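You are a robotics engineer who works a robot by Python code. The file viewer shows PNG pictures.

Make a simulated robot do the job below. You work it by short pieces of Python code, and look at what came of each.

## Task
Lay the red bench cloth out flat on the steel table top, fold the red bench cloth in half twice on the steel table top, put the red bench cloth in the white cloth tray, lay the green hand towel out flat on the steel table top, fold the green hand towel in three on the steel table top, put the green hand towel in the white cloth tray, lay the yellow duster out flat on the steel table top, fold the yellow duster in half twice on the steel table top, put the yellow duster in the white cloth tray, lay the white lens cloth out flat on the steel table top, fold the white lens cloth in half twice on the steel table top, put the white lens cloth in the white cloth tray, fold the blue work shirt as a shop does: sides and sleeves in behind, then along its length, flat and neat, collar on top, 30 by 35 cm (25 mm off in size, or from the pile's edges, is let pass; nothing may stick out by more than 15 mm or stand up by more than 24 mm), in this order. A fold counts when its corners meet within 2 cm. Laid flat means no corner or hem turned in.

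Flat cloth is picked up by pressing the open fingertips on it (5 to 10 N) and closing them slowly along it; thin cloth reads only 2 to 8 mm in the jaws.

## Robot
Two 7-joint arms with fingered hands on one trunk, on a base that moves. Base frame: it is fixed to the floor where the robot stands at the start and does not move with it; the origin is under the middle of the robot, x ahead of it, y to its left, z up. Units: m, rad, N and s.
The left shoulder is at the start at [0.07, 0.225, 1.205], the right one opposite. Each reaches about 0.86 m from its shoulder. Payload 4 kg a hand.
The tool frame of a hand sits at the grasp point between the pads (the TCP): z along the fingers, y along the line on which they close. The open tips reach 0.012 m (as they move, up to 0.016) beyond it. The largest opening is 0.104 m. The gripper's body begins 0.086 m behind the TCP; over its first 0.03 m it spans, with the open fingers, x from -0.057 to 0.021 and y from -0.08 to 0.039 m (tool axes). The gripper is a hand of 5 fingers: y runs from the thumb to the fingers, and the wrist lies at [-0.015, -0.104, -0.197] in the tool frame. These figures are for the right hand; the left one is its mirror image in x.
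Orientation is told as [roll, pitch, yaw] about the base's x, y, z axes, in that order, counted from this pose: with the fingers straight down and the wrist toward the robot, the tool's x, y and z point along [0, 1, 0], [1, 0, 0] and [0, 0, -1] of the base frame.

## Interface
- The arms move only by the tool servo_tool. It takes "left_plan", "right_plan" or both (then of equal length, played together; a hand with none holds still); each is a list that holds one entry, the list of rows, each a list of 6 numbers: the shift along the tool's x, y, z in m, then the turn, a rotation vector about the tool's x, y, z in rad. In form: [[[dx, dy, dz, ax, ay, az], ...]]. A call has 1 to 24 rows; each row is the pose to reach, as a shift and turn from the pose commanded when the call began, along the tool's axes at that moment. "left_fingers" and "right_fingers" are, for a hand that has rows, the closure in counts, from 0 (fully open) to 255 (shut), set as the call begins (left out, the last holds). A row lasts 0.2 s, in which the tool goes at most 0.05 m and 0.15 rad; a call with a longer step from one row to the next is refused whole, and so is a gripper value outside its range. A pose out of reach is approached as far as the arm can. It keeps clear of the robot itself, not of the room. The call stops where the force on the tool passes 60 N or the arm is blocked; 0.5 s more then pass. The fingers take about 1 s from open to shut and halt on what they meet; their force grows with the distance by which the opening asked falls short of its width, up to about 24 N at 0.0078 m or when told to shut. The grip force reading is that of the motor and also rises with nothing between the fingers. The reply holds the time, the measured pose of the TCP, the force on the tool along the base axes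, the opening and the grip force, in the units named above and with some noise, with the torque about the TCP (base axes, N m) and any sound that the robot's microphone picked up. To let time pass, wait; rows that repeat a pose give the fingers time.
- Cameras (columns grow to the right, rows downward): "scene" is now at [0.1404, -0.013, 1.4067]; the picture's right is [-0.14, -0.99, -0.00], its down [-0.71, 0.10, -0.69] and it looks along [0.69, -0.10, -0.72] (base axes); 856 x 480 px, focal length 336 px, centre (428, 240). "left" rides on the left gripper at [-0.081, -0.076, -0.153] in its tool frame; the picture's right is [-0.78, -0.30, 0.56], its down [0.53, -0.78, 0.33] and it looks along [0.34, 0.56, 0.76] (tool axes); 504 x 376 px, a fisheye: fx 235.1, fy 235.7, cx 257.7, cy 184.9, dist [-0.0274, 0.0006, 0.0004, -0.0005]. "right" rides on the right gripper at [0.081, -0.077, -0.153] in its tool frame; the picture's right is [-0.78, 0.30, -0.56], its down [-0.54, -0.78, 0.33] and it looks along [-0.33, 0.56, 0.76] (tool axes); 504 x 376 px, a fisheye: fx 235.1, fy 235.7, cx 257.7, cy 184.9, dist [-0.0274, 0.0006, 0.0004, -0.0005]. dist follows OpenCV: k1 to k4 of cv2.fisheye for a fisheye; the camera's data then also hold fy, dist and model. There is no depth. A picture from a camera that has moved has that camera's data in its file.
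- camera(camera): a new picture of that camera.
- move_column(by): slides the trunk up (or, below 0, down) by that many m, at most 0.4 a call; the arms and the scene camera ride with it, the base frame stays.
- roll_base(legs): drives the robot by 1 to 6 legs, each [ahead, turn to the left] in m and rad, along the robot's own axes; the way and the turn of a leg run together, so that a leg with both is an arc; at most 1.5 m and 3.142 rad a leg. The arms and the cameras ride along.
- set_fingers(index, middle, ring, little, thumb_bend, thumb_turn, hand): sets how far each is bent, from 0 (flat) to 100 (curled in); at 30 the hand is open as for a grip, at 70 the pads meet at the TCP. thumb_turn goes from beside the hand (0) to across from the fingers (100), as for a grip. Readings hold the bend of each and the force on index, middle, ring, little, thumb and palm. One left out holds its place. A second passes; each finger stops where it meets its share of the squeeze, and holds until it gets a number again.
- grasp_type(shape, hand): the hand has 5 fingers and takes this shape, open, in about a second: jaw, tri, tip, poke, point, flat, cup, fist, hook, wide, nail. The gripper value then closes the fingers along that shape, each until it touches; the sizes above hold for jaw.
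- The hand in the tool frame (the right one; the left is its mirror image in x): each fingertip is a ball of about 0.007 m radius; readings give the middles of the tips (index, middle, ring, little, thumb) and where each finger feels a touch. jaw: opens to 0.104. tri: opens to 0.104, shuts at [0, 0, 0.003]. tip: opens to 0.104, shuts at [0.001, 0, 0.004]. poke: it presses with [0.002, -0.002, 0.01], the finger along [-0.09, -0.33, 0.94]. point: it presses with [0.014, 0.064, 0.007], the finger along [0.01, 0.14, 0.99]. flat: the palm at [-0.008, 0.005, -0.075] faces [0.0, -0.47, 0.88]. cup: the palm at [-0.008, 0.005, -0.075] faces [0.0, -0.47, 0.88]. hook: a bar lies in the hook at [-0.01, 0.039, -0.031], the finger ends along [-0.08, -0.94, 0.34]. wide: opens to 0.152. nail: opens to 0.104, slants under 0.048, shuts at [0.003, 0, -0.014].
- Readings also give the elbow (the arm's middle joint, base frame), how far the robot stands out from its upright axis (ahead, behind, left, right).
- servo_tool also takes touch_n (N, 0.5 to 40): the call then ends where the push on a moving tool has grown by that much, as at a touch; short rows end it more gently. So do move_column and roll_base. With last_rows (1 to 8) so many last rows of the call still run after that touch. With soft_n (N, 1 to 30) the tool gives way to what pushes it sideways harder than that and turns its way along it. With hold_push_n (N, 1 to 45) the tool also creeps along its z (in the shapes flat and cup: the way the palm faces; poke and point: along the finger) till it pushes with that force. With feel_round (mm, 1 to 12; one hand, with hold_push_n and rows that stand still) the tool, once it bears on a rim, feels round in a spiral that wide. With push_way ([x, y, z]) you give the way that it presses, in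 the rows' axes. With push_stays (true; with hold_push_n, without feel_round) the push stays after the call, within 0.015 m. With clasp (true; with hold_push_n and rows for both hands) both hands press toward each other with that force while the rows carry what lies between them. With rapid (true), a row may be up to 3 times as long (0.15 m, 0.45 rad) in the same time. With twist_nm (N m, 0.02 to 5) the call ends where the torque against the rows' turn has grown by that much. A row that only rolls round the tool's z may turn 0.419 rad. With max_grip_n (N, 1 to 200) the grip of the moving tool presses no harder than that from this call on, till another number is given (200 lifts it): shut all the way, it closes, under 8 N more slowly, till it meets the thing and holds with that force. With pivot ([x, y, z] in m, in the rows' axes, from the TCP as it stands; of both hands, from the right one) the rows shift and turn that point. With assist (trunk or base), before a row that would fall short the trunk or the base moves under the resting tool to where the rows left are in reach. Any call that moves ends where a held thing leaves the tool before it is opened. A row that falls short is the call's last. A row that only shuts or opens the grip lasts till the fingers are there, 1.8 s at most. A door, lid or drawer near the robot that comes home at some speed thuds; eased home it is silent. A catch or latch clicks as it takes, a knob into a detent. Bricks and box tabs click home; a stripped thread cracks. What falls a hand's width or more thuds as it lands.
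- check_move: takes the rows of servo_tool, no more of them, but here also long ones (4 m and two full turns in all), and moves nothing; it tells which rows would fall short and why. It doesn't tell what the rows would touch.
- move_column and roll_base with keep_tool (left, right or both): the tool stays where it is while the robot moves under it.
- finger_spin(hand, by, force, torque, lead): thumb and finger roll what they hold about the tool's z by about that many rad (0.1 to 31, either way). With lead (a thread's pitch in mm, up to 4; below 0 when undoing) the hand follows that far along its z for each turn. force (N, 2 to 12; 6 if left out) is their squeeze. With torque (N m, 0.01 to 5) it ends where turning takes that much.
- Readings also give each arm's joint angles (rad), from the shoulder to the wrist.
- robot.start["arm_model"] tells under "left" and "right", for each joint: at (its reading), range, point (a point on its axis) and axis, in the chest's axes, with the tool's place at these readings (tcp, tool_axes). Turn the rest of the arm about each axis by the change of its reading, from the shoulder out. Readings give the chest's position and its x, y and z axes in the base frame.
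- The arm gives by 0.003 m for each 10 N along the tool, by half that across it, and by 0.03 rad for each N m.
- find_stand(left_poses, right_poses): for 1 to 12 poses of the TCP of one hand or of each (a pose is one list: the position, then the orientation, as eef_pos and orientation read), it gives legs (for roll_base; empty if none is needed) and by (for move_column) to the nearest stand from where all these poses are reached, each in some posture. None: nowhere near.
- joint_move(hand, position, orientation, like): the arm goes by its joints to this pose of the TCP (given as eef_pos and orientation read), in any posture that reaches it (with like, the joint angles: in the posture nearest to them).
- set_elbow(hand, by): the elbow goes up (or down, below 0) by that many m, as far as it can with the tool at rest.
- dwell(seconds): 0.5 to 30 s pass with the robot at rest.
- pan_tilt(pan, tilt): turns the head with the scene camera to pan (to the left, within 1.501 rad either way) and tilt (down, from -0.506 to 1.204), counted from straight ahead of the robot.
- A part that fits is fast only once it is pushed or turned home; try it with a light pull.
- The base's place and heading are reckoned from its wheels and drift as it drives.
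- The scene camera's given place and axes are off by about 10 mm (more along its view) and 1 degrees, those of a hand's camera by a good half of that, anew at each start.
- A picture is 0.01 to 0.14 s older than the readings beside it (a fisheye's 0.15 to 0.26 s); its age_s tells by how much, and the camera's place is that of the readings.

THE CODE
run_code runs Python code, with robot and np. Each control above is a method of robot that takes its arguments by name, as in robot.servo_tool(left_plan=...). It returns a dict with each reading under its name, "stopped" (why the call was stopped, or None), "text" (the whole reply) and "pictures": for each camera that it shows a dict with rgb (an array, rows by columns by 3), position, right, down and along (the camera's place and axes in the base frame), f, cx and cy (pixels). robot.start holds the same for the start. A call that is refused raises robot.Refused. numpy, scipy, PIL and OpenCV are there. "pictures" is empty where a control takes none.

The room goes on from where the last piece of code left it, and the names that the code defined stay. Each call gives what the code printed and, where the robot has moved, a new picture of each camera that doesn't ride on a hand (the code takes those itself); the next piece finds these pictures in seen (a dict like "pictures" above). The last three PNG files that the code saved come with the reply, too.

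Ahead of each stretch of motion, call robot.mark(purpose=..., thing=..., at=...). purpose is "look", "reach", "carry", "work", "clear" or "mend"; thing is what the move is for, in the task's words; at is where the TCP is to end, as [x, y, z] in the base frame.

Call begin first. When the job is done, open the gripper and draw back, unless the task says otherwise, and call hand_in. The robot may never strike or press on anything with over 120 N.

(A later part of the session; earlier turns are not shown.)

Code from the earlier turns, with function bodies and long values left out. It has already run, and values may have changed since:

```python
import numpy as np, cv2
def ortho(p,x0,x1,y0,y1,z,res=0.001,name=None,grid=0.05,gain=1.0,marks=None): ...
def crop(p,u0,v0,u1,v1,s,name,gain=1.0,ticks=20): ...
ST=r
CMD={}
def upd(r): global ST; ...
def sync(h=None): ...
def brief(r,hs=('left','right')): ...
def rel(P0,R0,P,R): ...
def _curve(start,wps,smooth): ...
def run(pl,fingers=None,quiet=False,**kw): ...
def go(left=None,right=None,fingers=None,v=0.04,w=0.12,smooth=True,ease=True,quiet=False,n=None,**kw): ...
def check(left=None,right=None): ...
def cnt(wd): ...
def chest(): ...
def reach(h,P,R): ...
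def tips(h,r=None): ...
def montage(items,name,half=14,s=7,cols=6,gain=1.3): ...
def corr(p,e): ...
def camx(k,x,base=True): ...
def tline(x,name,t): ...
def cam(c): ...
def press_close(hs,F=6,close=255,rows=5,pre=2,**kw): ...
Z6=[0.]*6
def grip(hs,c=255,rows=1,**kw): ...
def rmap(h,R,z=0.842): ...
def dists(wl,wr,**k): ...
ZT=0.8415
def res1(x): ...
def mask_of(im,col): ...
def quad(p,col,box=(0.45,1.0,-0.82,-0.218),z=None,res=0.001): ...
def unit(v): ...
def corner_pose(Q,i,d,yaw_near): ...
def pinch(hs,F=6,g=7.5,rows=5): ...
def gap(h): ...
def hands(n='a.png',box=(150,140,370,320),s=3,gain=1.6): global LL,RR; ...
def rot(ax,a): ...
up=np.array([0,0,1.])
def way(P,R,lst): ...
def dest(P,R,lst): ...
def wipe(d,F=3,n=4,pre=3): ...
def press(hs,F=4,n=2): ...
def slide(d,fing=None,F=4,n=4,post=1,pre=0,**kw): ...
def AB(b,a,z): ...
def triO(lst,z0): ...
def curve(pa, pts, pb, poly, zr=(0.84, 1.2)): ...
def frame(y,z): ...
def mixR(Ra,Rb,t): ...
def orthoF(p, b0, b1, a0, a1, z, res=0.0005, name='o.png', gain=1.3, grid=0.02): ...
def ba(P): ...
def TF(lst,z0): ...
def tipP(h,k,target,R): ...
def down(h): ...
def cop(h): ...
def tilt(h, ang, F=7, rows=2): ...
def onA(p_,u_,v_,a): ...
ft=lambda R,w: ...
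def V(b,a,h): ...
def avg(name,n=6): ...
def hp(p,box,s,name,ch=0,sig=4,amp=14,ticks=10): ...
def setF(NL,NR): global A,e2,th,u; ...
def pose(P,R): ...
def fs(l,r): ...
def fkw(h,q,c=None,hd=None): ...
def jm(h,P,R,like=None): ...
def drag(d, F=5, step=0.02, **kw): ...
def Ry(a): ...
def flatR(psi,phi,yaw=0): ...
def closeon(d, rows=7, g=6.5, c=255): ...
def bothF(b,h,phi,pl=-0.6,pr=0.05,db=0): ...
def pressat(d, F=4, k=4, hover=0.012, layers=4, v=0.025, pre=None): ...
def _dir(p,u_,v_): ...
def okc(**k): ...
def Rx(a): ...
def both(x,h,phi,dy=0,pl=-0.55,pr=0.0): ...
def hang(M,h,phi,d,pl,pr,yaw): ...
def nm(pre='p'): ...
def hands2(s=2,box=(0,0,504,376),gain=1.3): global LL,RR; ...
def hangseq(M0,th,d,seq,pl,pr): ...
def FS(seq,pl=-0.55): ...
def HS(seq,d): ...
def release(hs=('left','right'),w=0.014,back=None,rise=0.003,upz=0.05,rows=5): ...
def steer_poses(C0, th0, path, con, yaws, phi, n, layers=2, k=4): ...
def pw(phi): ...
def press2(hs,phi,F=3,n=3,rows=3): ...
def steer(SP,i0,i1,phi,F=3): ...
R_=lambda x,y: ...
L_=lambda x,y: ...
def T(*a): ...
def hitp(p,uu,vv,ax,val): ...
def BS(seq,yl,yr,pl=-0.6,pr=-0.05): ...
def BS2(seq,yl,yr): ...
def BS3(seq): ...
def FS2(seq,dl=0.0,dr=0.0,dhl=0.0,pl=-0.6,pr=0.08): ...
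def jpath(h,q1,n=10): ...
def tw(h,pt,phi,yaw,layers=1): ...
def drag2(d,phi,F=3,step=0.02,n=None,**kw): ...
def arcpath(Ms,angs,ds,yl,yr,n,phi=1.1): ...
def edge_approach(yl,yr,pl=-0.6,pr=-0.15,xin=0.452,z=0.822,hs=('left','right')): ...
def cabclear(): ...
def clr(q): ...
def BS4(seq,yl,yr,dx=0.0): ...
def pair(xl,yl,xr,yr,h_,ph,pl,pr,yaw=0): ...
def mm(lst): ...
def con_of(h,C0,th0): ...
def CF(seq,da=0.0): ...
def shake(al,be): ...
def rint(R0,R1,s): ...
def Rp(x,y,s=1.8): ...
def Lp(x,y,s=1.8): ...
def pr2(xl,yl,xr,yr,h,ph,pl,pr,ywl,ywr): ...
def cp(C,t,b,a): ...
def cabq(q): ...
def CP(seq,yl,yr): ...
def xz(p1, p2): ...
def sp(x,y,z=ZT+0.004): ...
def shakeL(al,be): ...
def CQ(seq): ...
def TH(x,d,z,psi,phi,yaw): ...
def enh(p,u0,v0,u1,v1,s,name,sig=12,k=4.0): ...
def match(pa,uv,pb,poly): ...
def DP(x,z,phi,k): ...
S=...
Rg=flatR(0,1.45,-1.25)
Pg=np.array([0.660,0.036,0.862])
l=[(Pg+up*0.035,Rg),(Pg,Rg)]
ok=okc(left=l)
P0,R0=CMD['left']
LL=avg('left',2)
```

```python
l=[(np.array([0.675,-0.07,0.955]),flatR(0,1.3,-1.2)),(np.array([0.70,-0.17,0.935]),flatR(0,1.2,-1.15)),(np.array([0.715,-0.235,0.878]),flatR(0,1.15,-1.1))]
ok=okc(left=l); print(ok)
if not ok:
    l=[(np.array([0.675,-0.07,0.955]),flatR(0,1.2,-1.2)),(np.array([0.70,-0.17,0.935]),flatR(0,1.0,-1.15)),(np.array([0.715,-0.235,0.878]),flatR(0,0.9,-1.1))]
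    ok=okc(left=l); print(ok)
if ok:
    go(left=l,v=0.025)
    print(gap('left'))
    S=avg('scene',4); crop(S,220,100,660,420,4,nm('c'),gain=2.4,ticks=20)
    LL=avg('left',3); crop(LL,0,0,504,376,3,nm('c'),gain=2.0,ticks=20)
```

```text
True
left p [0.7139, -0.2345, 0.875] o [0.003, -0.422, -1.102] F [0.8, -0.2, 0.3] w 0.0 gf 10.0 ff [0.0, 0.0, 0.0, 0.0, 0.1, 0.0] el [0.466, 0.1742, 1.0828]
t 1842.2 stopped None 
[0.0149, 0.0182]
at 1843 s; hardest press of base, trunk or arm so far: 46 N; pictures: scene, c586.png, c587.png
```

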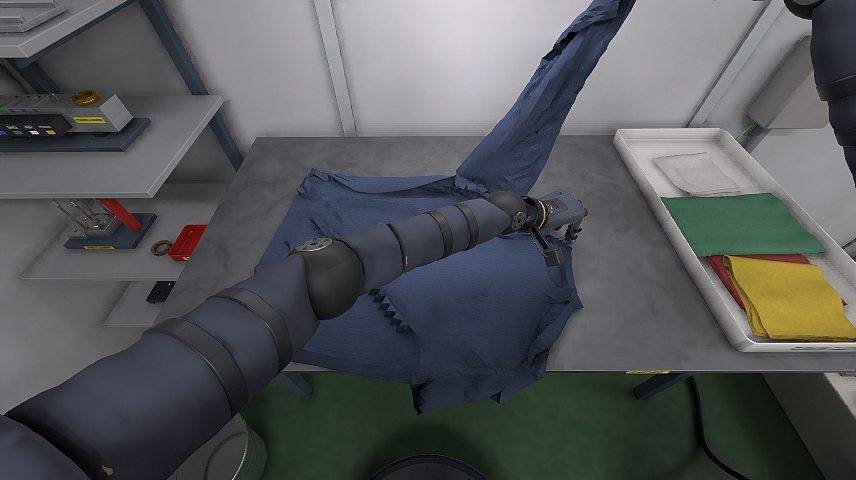

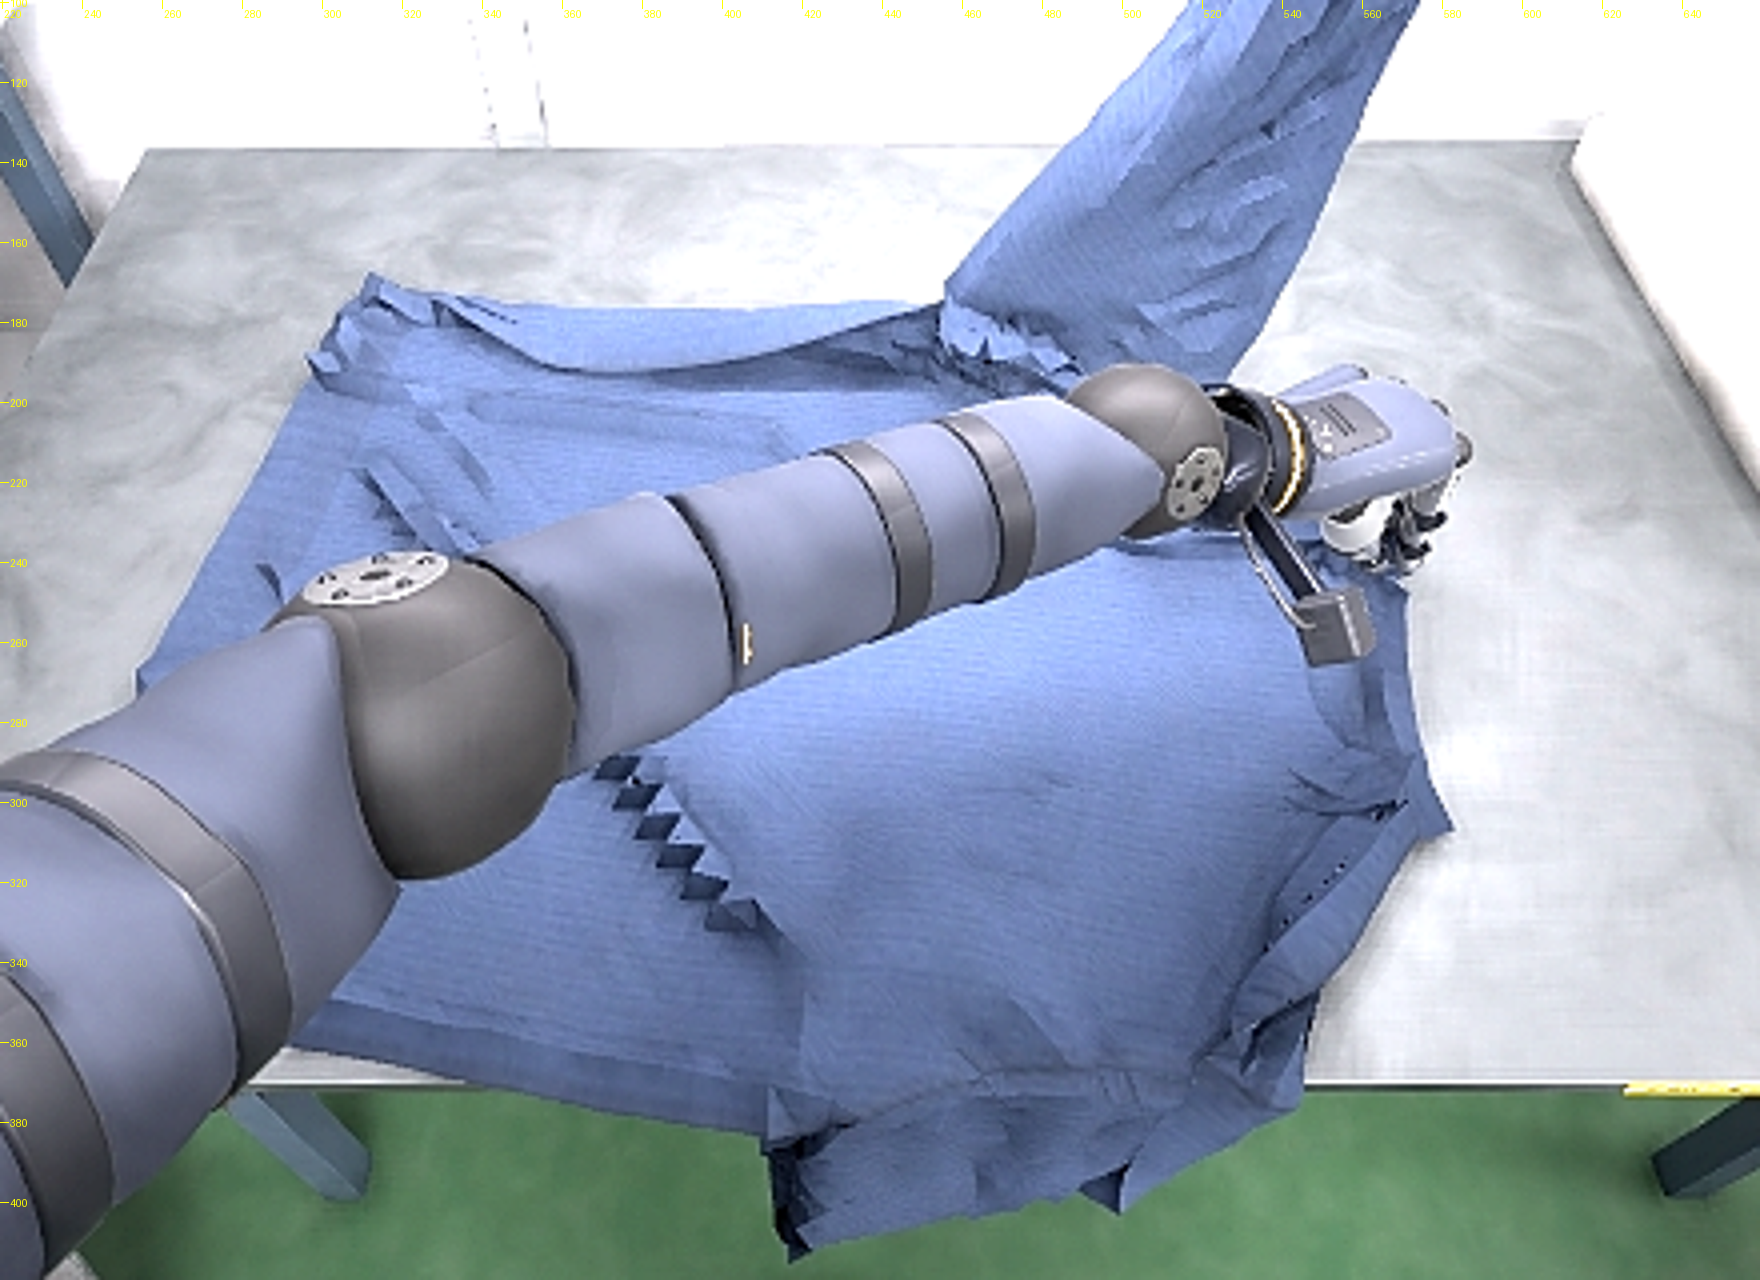

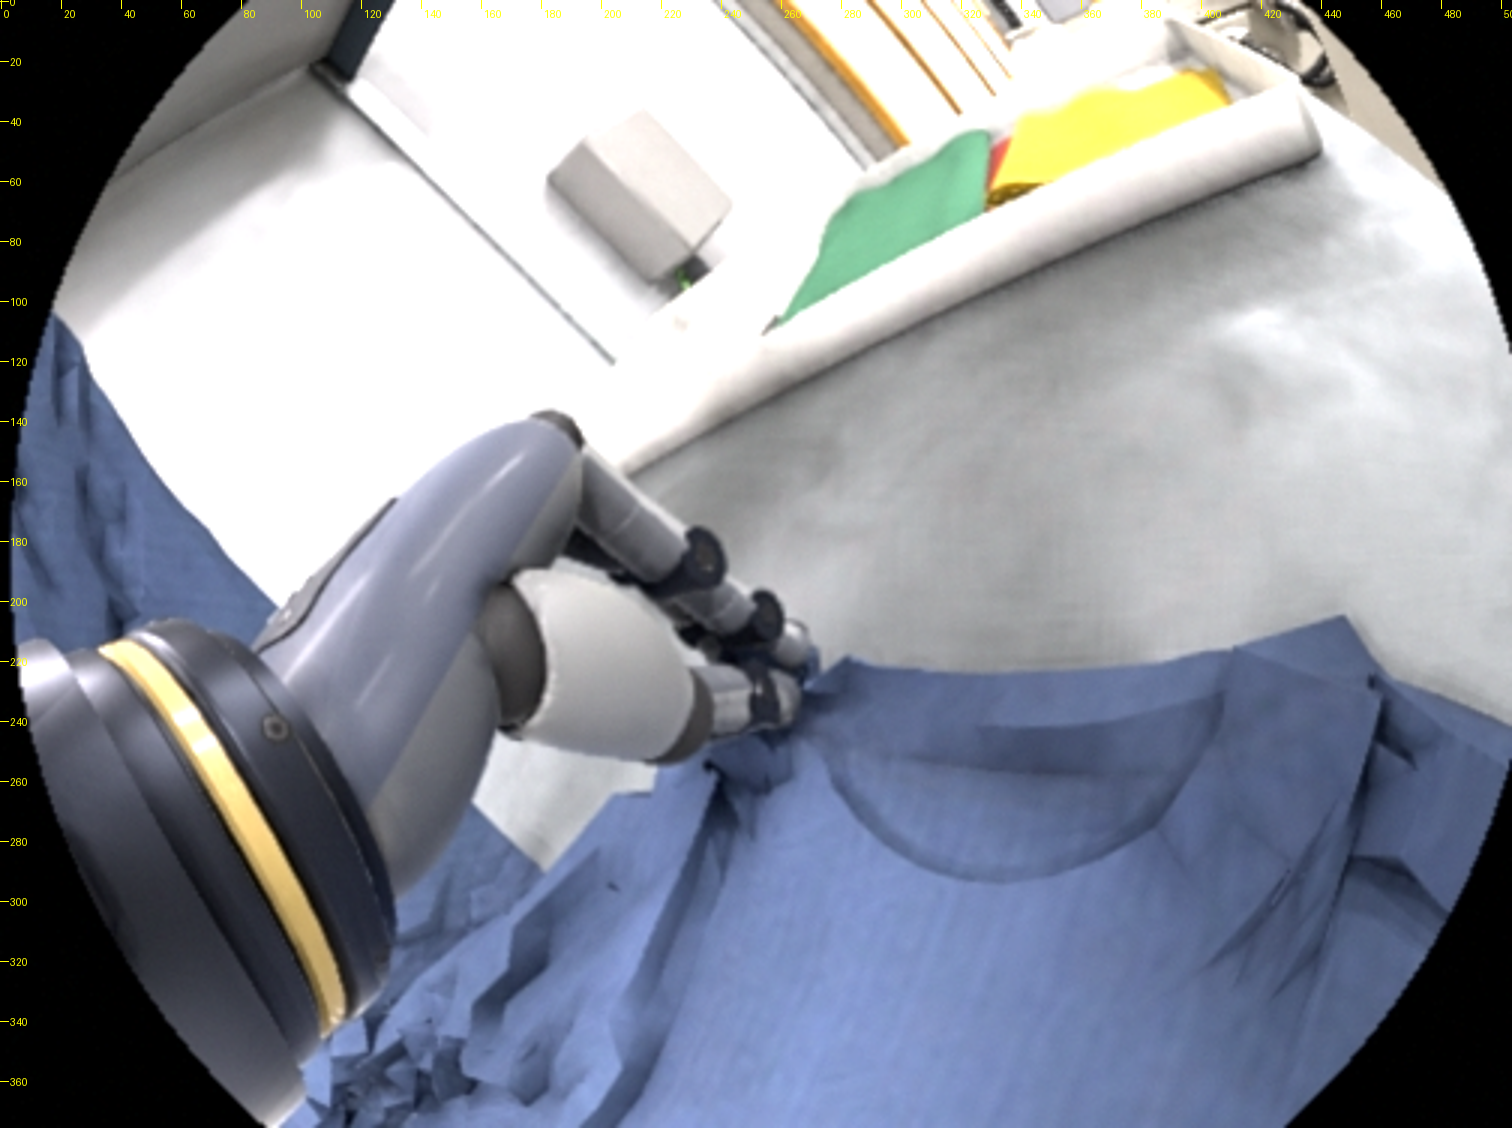

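```python
robot.mark(purpose='clear',thing='blue work shirt',at=[0.66,0.36,1.0])
P0,R0=CMD['left']
go(left=[(P0+np.array([0.003,-0.006,-0.008]),R0)],v=0.015,quiet=True)
release(hs=('left',),w=0.035,rise=0.004,rows=4)
P0,R0=CMD['left']
l=[(P0+np.array([0.0,0.0,0.06]),R0),(np.array([0.68,0.05,1.0]),flatR(0,1.15,-0.8)),(np.array([0.62,0.44,1.02]),flatR(0,1.3,-0.2))]
r=[(np.array([0.83,-0.21,1.27]),flatR(0,0.7,0.4)),(np.array([0.89,-0.30,1.10]),flatR(0,0.8,0.3)),(np.array([0.95,-0.36,0.885]),flatR(0,0.9,0.2))]
ok=okc(left=l,right=r); print(ok)
if ok:
    go(left=l,right=r,v=0.04)
    release(hs=('right',),w=0.04,rise=0.004,rows=4)
    P0,R0=CMD['right']
    r=[(P0+np.array([-0.03,-0.01,0.05]),R0),(np.array([0.62,-0.33,1.0]),flatR(0,1.25,0.2))]
    ok=okc(right=r); print(ok)
    if ok: go(right=r,v=0.04)
    S=avg('scene',8); crop(S,200,100,680,430,4,nm('c'),gain=2.3,ticks=20)
    ortho(S,0.34,1.06,-0.42,0.48,ZT+0.006,res=0.00055,name=nm('o'),grid=0.05,gain=2.3)
```

```text
[[0.0512, 0.051]]
False
at 1846 s; hardest press of base, trunk or arm so far: 46 N; pictures: scene
```

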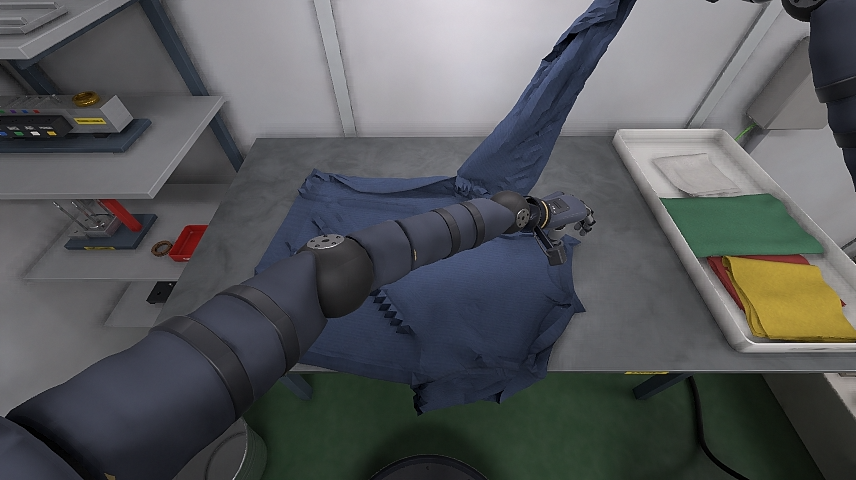

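```python
print(okc(left=l),okc(right=r))
l=[(P0+np.array([0.0,0.0,0.06]),R0),(np.array([0.68,0.05,0.98]),flatR(0,1.1,-0.8)),(np.array([0.66,0.44,0.98]),flatR(0,1.2,-0.2))]
r=[(np.array([0.83,-0.21,1.27]),flatR(0,0.7,0.4)),(np.array([0.87,-0.30,1.10]),flatR(0,0.75,0.3)),(np.array([0.92,-0.37,0.885]),flatR(0,0.8,0.1))]
ok=okc(left=l,right=r); print(ok,okc(left=l),okc(right=r))
if ok:
    go(left=l,right=r,v=0.04)
    release(hs=('right',),w=0.04,rise=0.004,rows=4)
    P0,R0=CMD['right']
    r=[(P0+np.array([-0.03,-0.01,0.05]),R0),(np.array([0.64,-0.34,0.97]),flatR(0,1.15,0.2))]
    ok=okc(right=r); print(ok)
    if ok: go(right=r,v=0.04)
    S=avg('scene',8); crop(S,200,100,680,430,4,nm('c'),gain=2.3,ticks=20)
    ortho(S,0.34,1.06,-0.42,0.48,ZT+0.006,res=0.00055,name=nm('o'),grid=0.05,gain=2.3)
```

```text
True False
True True True
left p [0.6622, 0.4403, 0.9808] o [-0.003, -0.367, -0.2] F [-0.1, -0.6, 0.0] w 0.0348 gf 0.0 ff [0.1, 0.0, 0.1, 0.0, 0.0, 0.0] el [0.223, 0.6018, 1.2064]
right p [0.92, -0.3692, 0.8865] o [0.004, -0.771, 0.1] F [0.3, 0.8, -0.5] w 0.0 gf 12.0 ff [0.1, 0.1, 0.0, 0.0, 0.0, 0.1] el [0.4209, -0.3139, 1.0245]
t 1850.7 stopped None 
[[0.0553, 0.0557]]
True
right p [0.6426, -0.339, 0.9707] o [-0.004, -0.427, 0.198] F [0.4, -0.3, 0.6] w 0.0399 gf 0.2 ff [0.0, 0.1, 0.0, 0.0, 0.0, 0.0] el [0.1763, -0.485, 1.1211]
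t 1854.7 stopped None
at 1855 s; hardest press of base, trunk or arm so far: 46 N; pictures: scene, c588.png, o589.png
```

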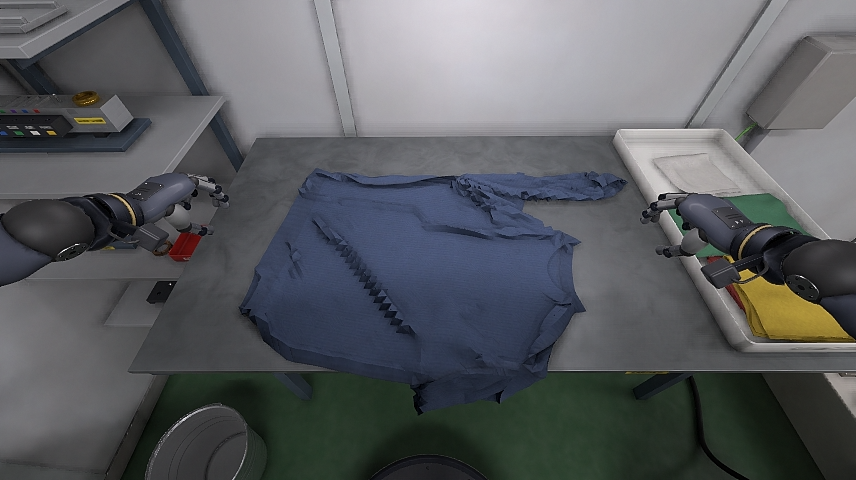

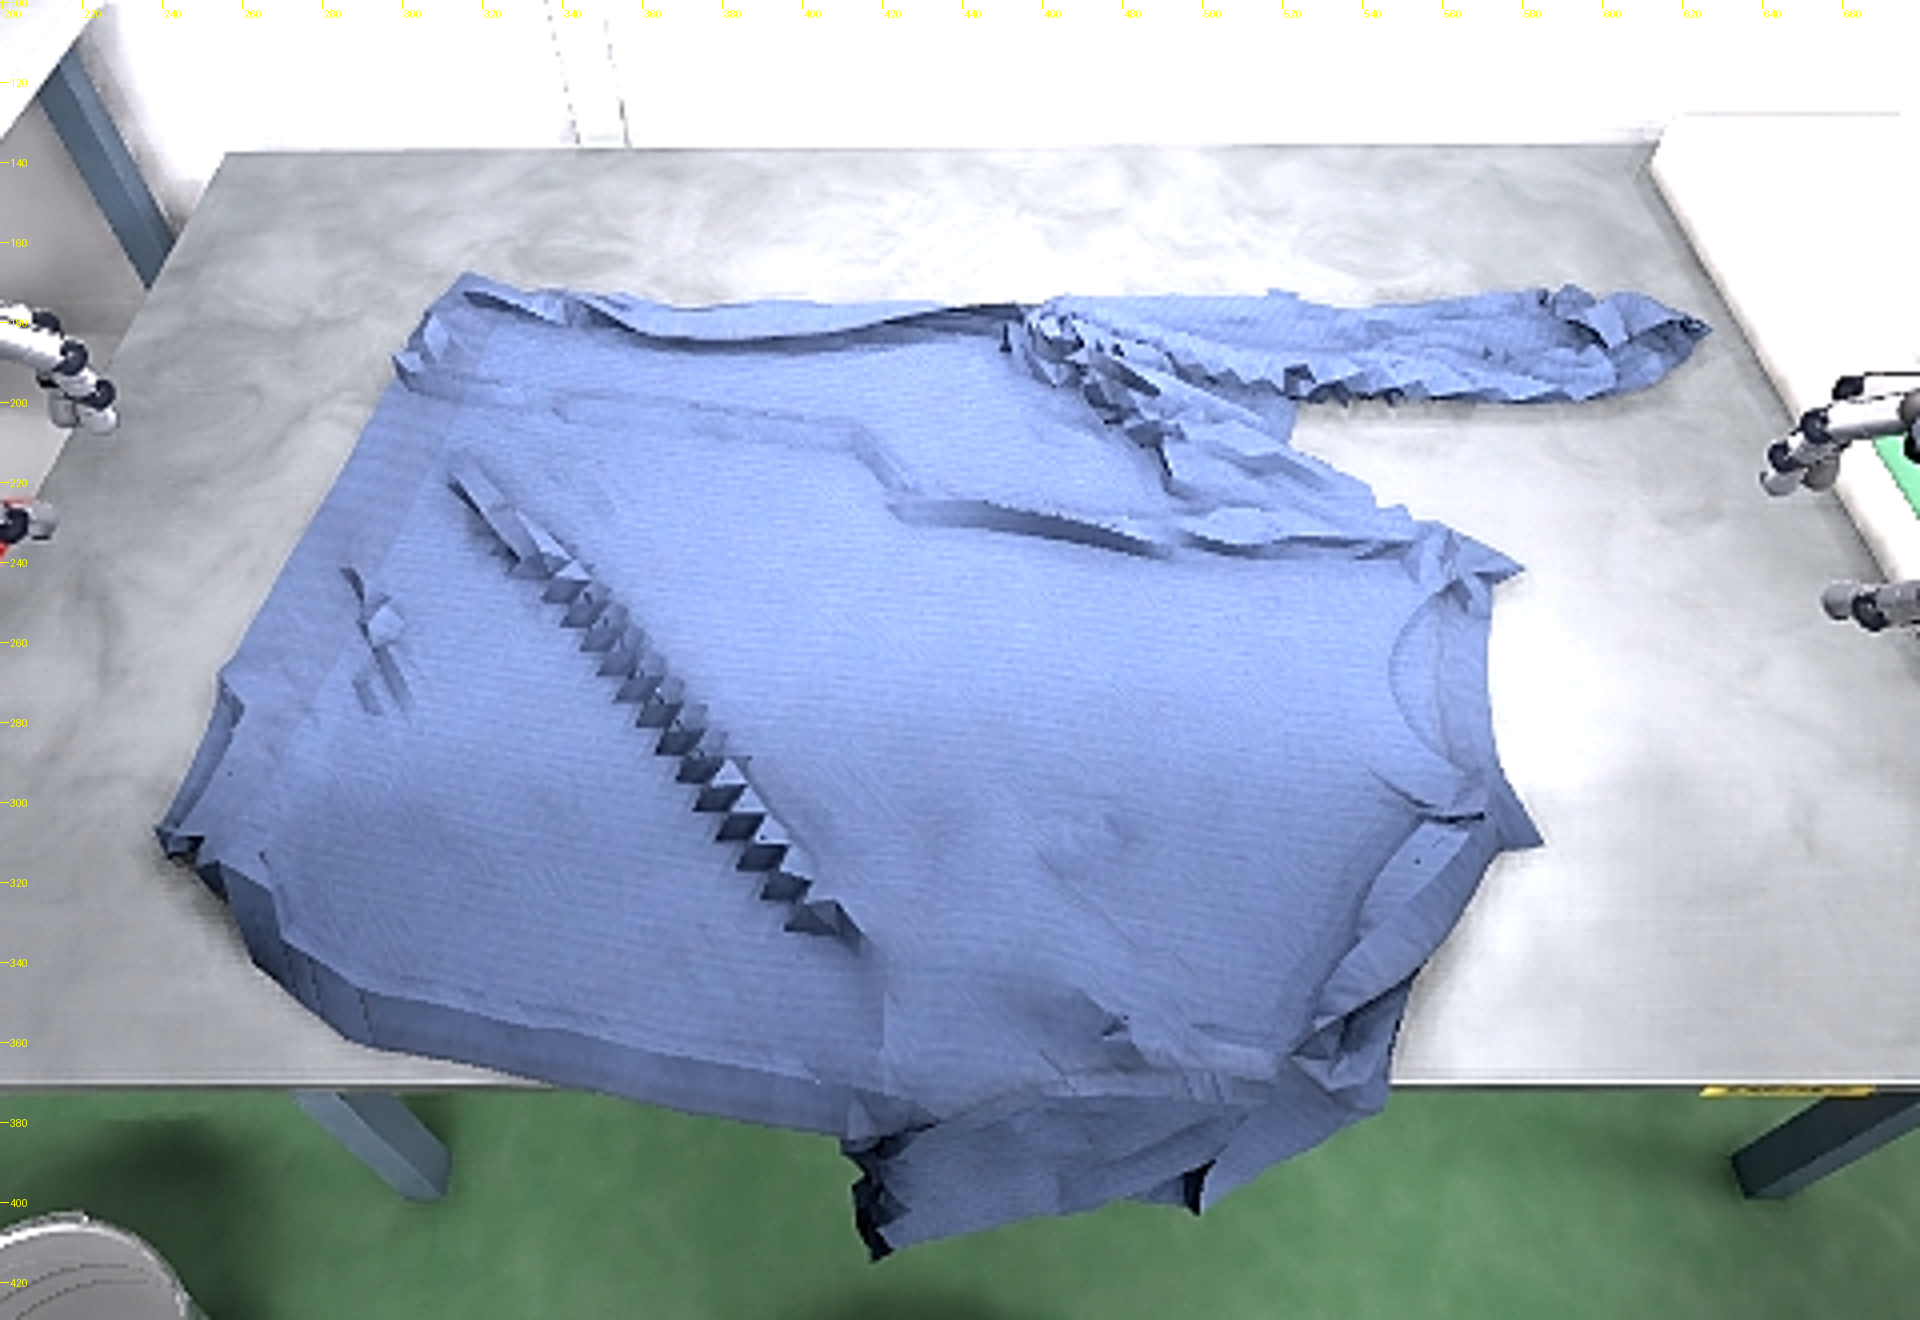

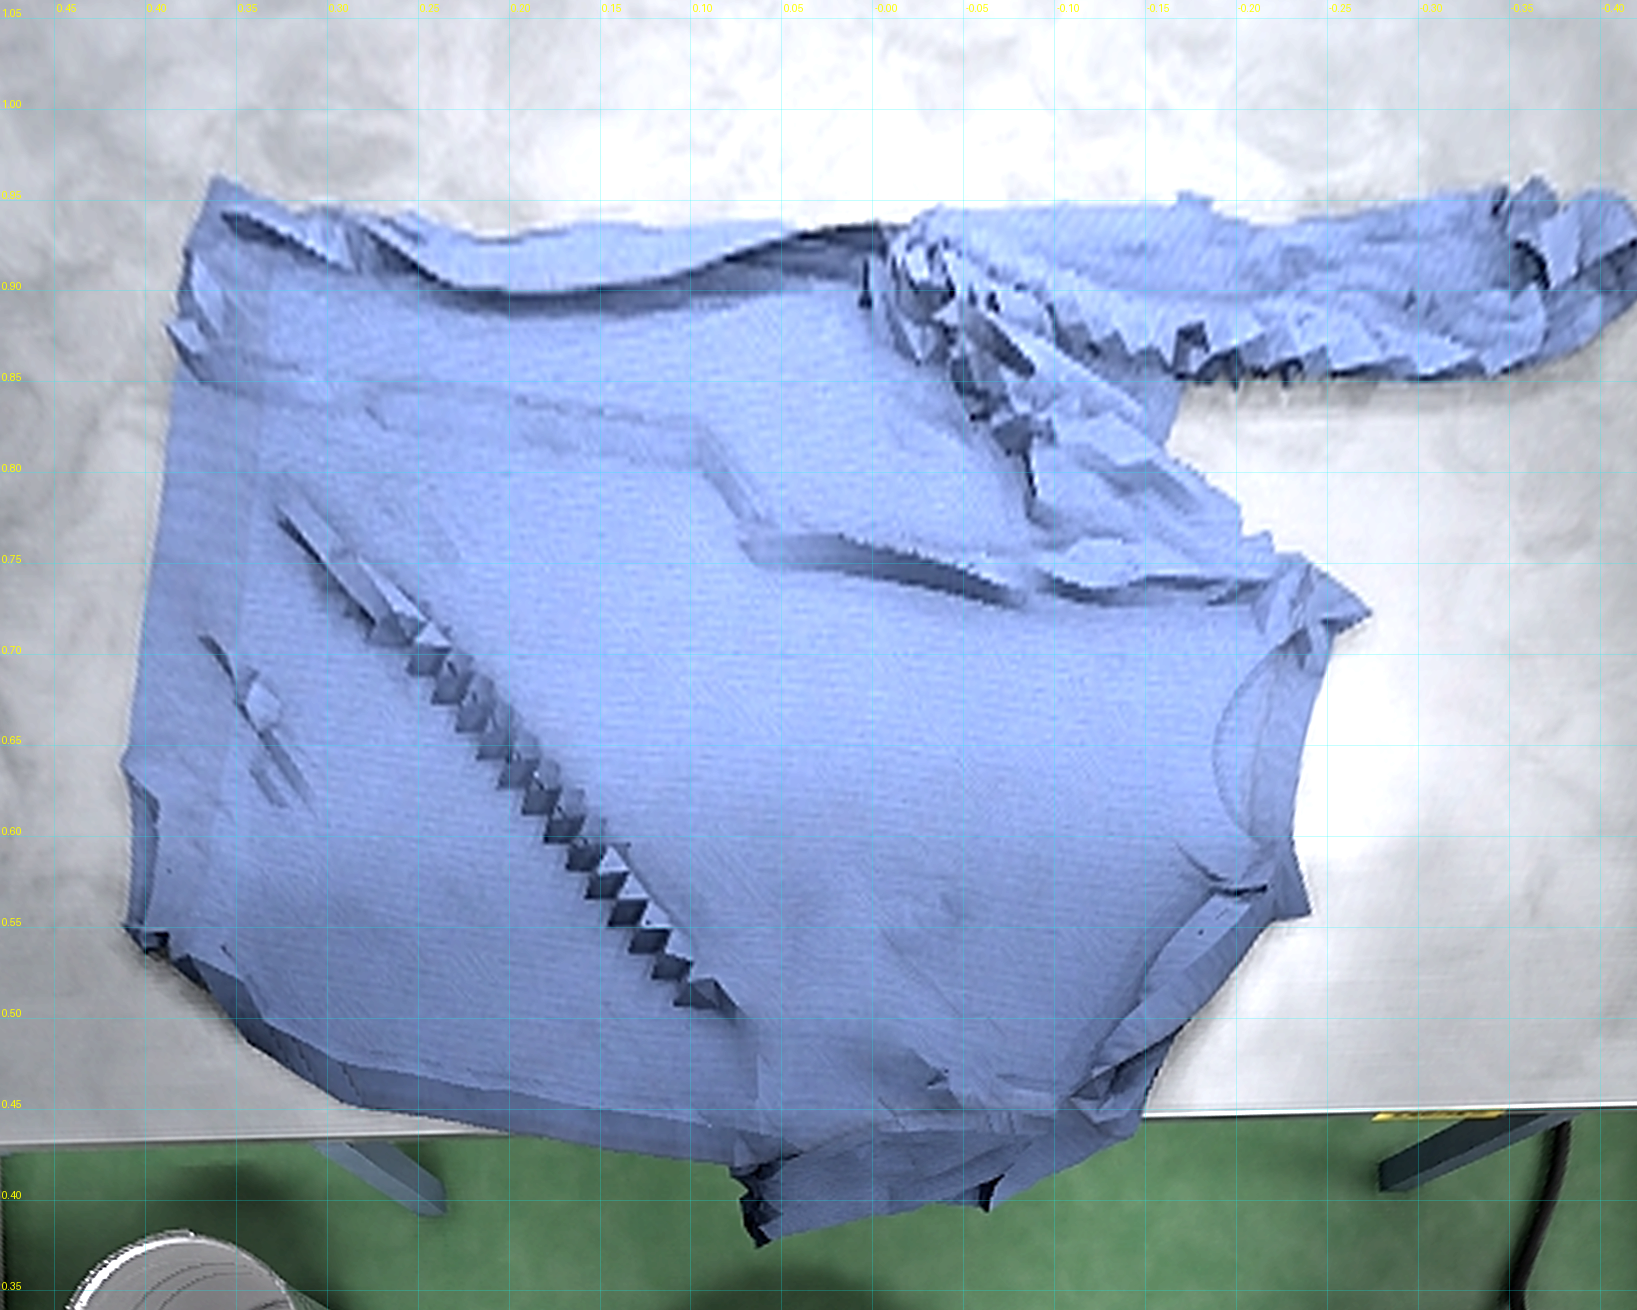

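```python
GB={'left':(np.array([0.600,0.376]),-0.12),'right':(np.array([0.505,-0.163]),-0.35)}
robot.mark(purpose='reach',thing='blue work shirt',at=[0.505,-0.163,0.853])
upd(robot.move_column(by=0.18,keep_tool='both')); sync(); print(ST['chest position'],ST['stopped'])
def GP(h,dz,phi=1.55):
    p,yw=GB[h]; return (np.array([p[0],p[1],ZT+dz]),flatR(0,phi,yw))
l=[GP('left',0.05)]; r=[GP('right',0.05)]
ok=okc(left=l+[GP('left',0.012)],right=r+[GP('right',0.012)]); print(ok)
if ok:
    go(left=l,right=r,v=0.035,fingers={'left':cnt(0.045),'right':cnt(0.045)})
    hands2(s=1.8,gain=1.9)
    print(tips('left'),tips('right'))
```

```text
[0.1277, 0.0483, 1.4092] None
True
left p [0.6005, 0.3782, 0.8922] o [0.003, -0.025, -0.123] F [0.3, 1.0, -0.3] w 0.0431 gf 0.1 ff [0.0, 0.1, 0.1, 0.1, 0.0, 0.0] el [0.2825, 0.5556, 1.2623]
right p [0.5071, -0.1633, 0.8913] o [0.001, -0.019, -0.352] F [0.1, -0.1, -0.2] w 0.0429 gf 0.1 ff [0.1, 0.0, 0.1, 0.0, 0.0, 0.2] el [0.0969, -0.2195, 1.1017]
t 1860.0 stopped None 
[[0.6279 0.3654 0.8895]
 [0.6313 0.3837 0.8892]
 [0.5953 0.4035 0.9475]
 [0.5962 0.415  0.9535]
 [0.5702 0.3822 0.8882]] [[ 0.5374 -0.1644  0.8882]
 [ 0.5315 -0.1817  0.8875]
 [ 0.4916 -0.1841  0.9456]
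 [ 0.4849 -0.1947  0.9532]
 [ 0.4791 -0.1526  0.8878]]
at 1860 s; hardest press of base, trunk or arm so far: 46 N; pictures: scene, h590.png
```

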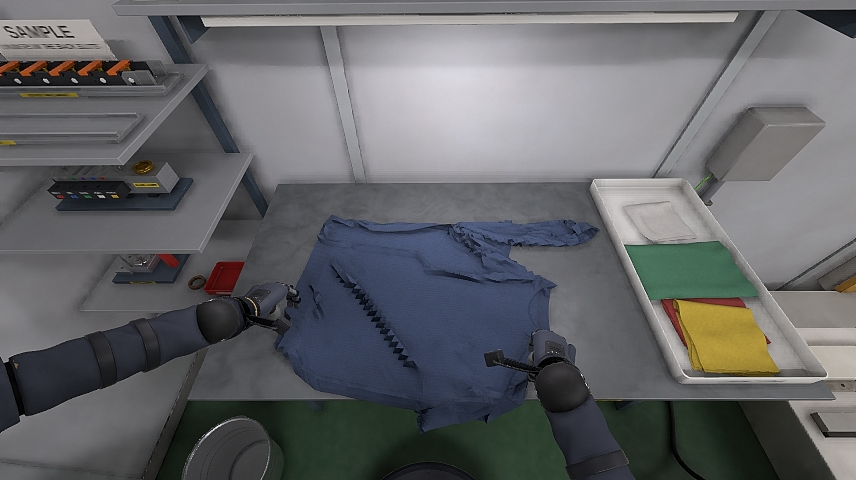

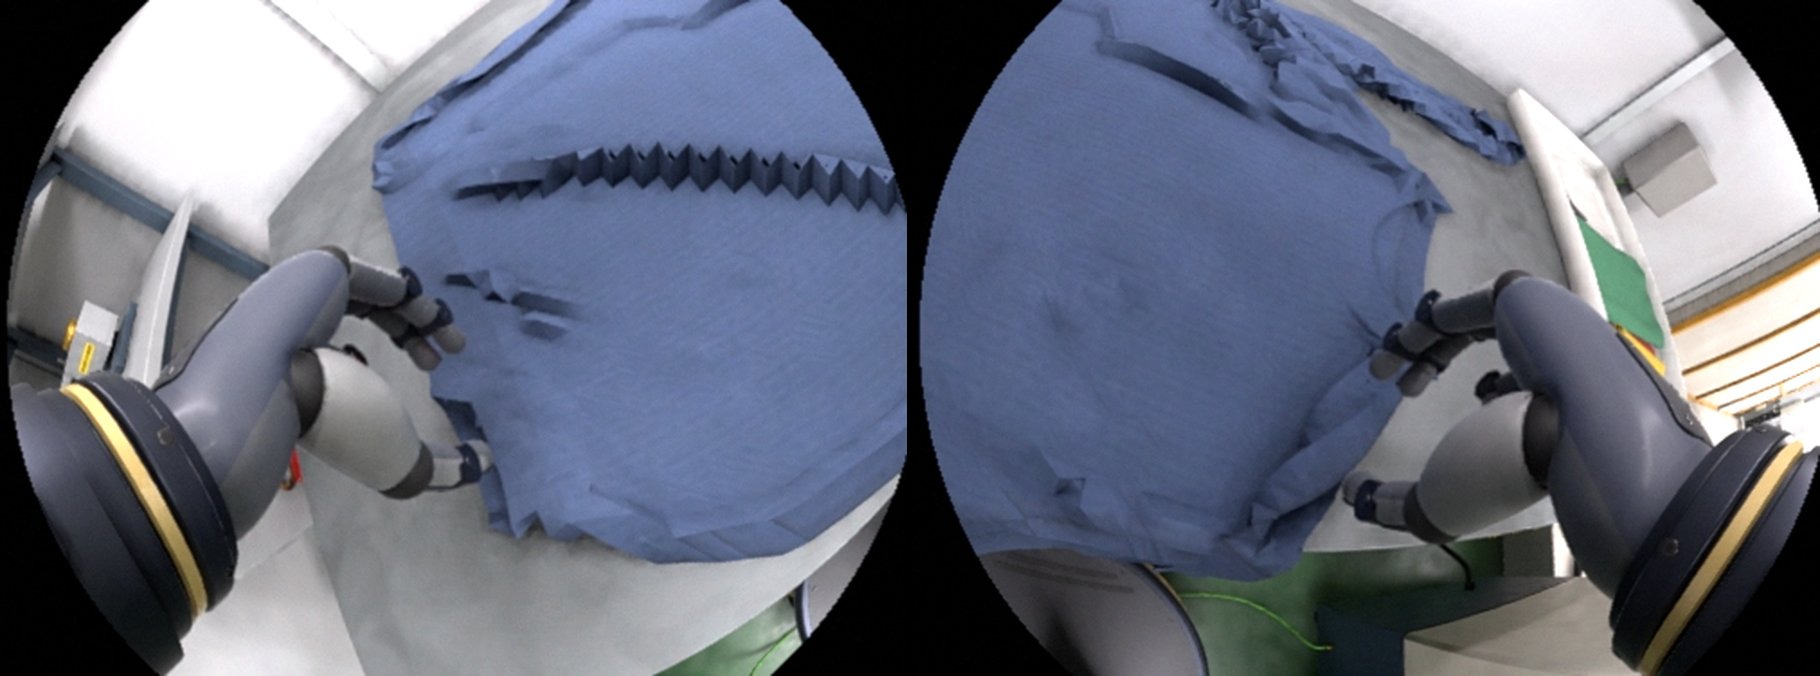

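```python
LL=avg('left',6); RR=avg('right',6)
ortho(LL,0.42,0.76,0.15,0.46,ZT+0.008,res=0.0003,name=nm('o'),grid=0.05,gain=2.2,marks=[tuple(t[:2]) for t in tips('left')[[0,1,4]]])
ortho(RR,0.40,0.76,-0.30,0.02,ZT+0.008,res=0.0003,name=nm('o'),grid=0.05,gain=2.2,marks=[tuple(t[:2]) for t in tips('right')[[0,1,4]]])
```

```text
at 1860 s; hardest press of base, trunk or arm so far: 46 N; pictures: o591.png, o592.png
```

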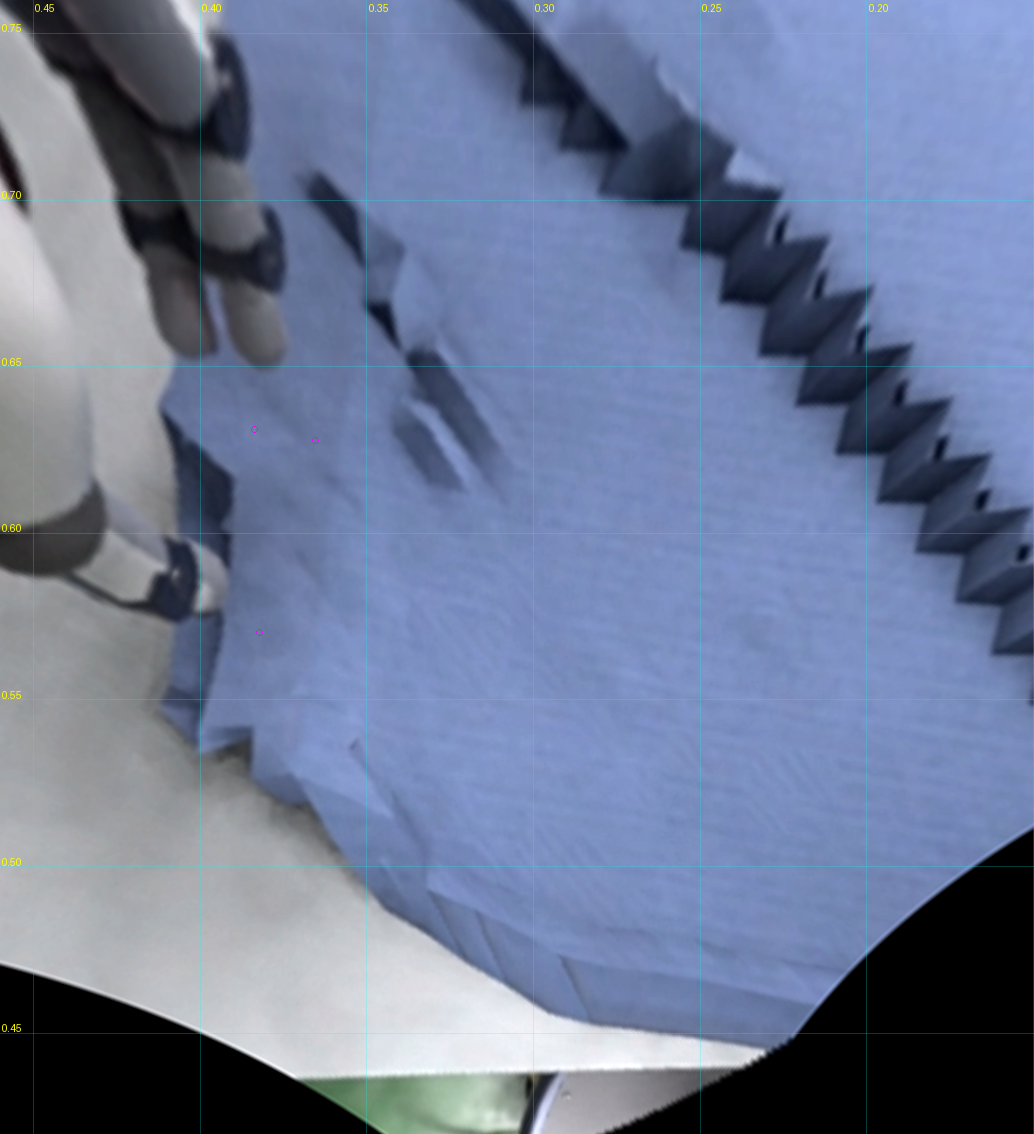

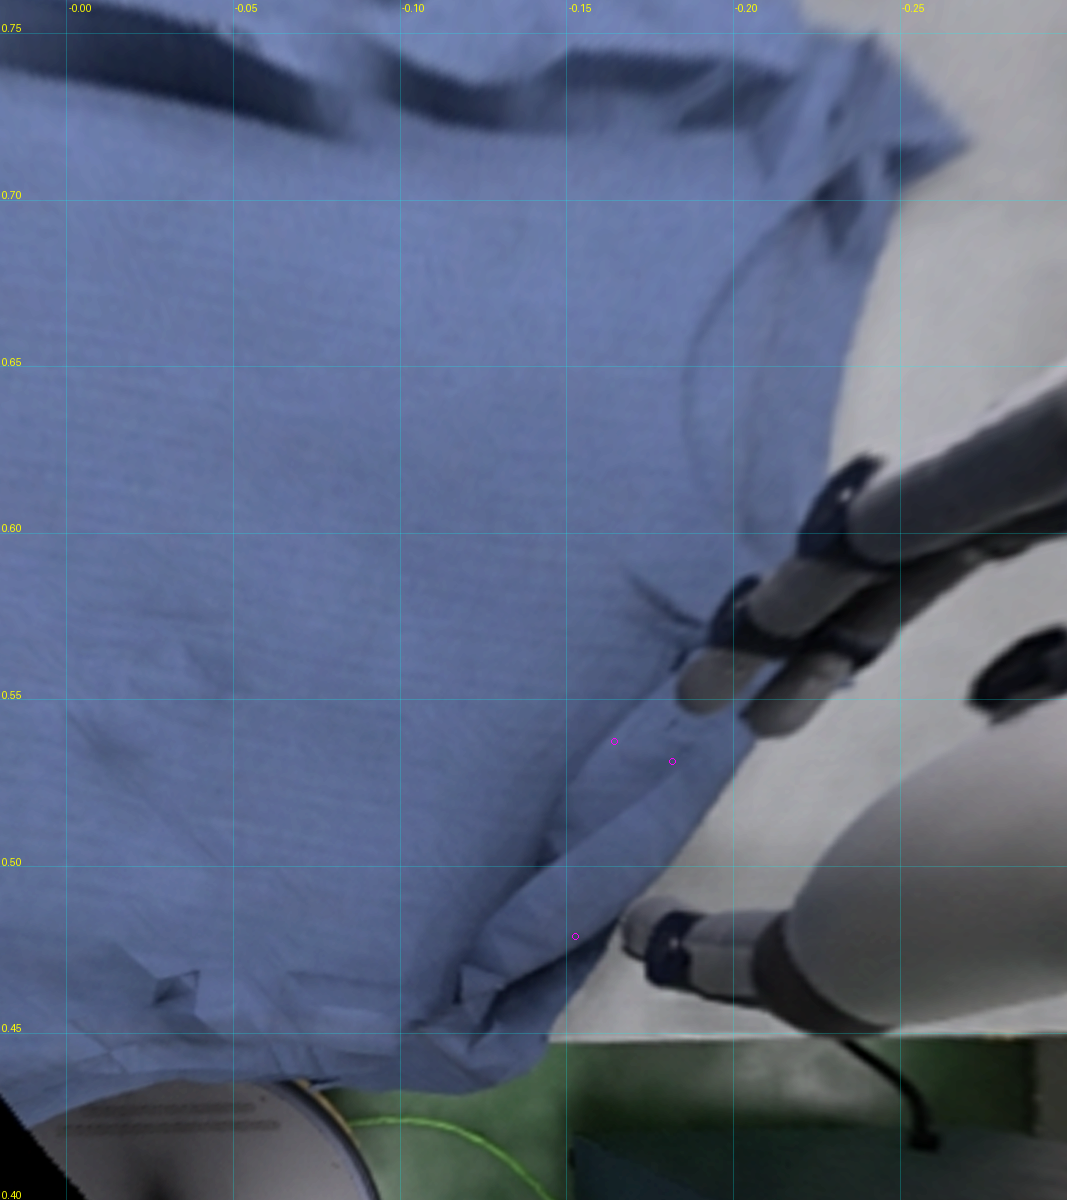

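```python
GB['left']=(np.array([0.600,0.367]),-0.14); GB['right']=(np.array([0.505,-0.160]),-0.35)
go(left=[GP('left',0.014)],right=[GP('right',0.014)],v=0.02,quiet=True)
press2(['left','right'],1.55,F=6,n=3)
r=upd(robot.servo_tool(left_plan=[[Z6]*10],right_plan=[[Z6]*10],left_fingers=255,right_fingers=255,max_grip_n=14,hold_push_n=6,push_way=pw(1.55))); sync(); brief(r,['left','right']); print(gap('left'),gap('right'))
hands2(s=2.5,box=(110,100,410,330),gain=1.9)
```

```text
press [([0.6006, 0.3705, 0.8531], [-0.1, 1.1, 5.2], [0.0, 0.0, 0.0, 0.0, 0.0, 0.1]), ([0.5053, -0.1597, 0.8536], [-1.2, -0.2, 6.6], [0.0, 0.1, 0.0, 0.1, 0.1, 0.0])]
left p [0.6, 0.3701, 0.8544] o [0.002, -0.024, -0.137] F [-0.3, -1.2, 6.4] w 0.0 gf 13.9 ff [0.1, 0.0, 0.0, 0.0, 0.2, 0.1] el [0.2876, 0.5427, 1.2394]
right p [0.5073, -0.1601, 0.8561] o [0.004, -0.024, -0.352] F [-0.3, 1.0, 6.9] w 0.0 gf 14.0 ff [0.0, 0.0, 0.0, 0.0, 0.0, 0.0] el [0.1151, -0.2485, 1.1001]
t 1864.7 stopped None 
[0.0191, 0.0198] [0.0182, 0.0184]
at 1866 s; hardest press of base, trunk or arm so far: 46 N; pictures: scene, h593.png
```

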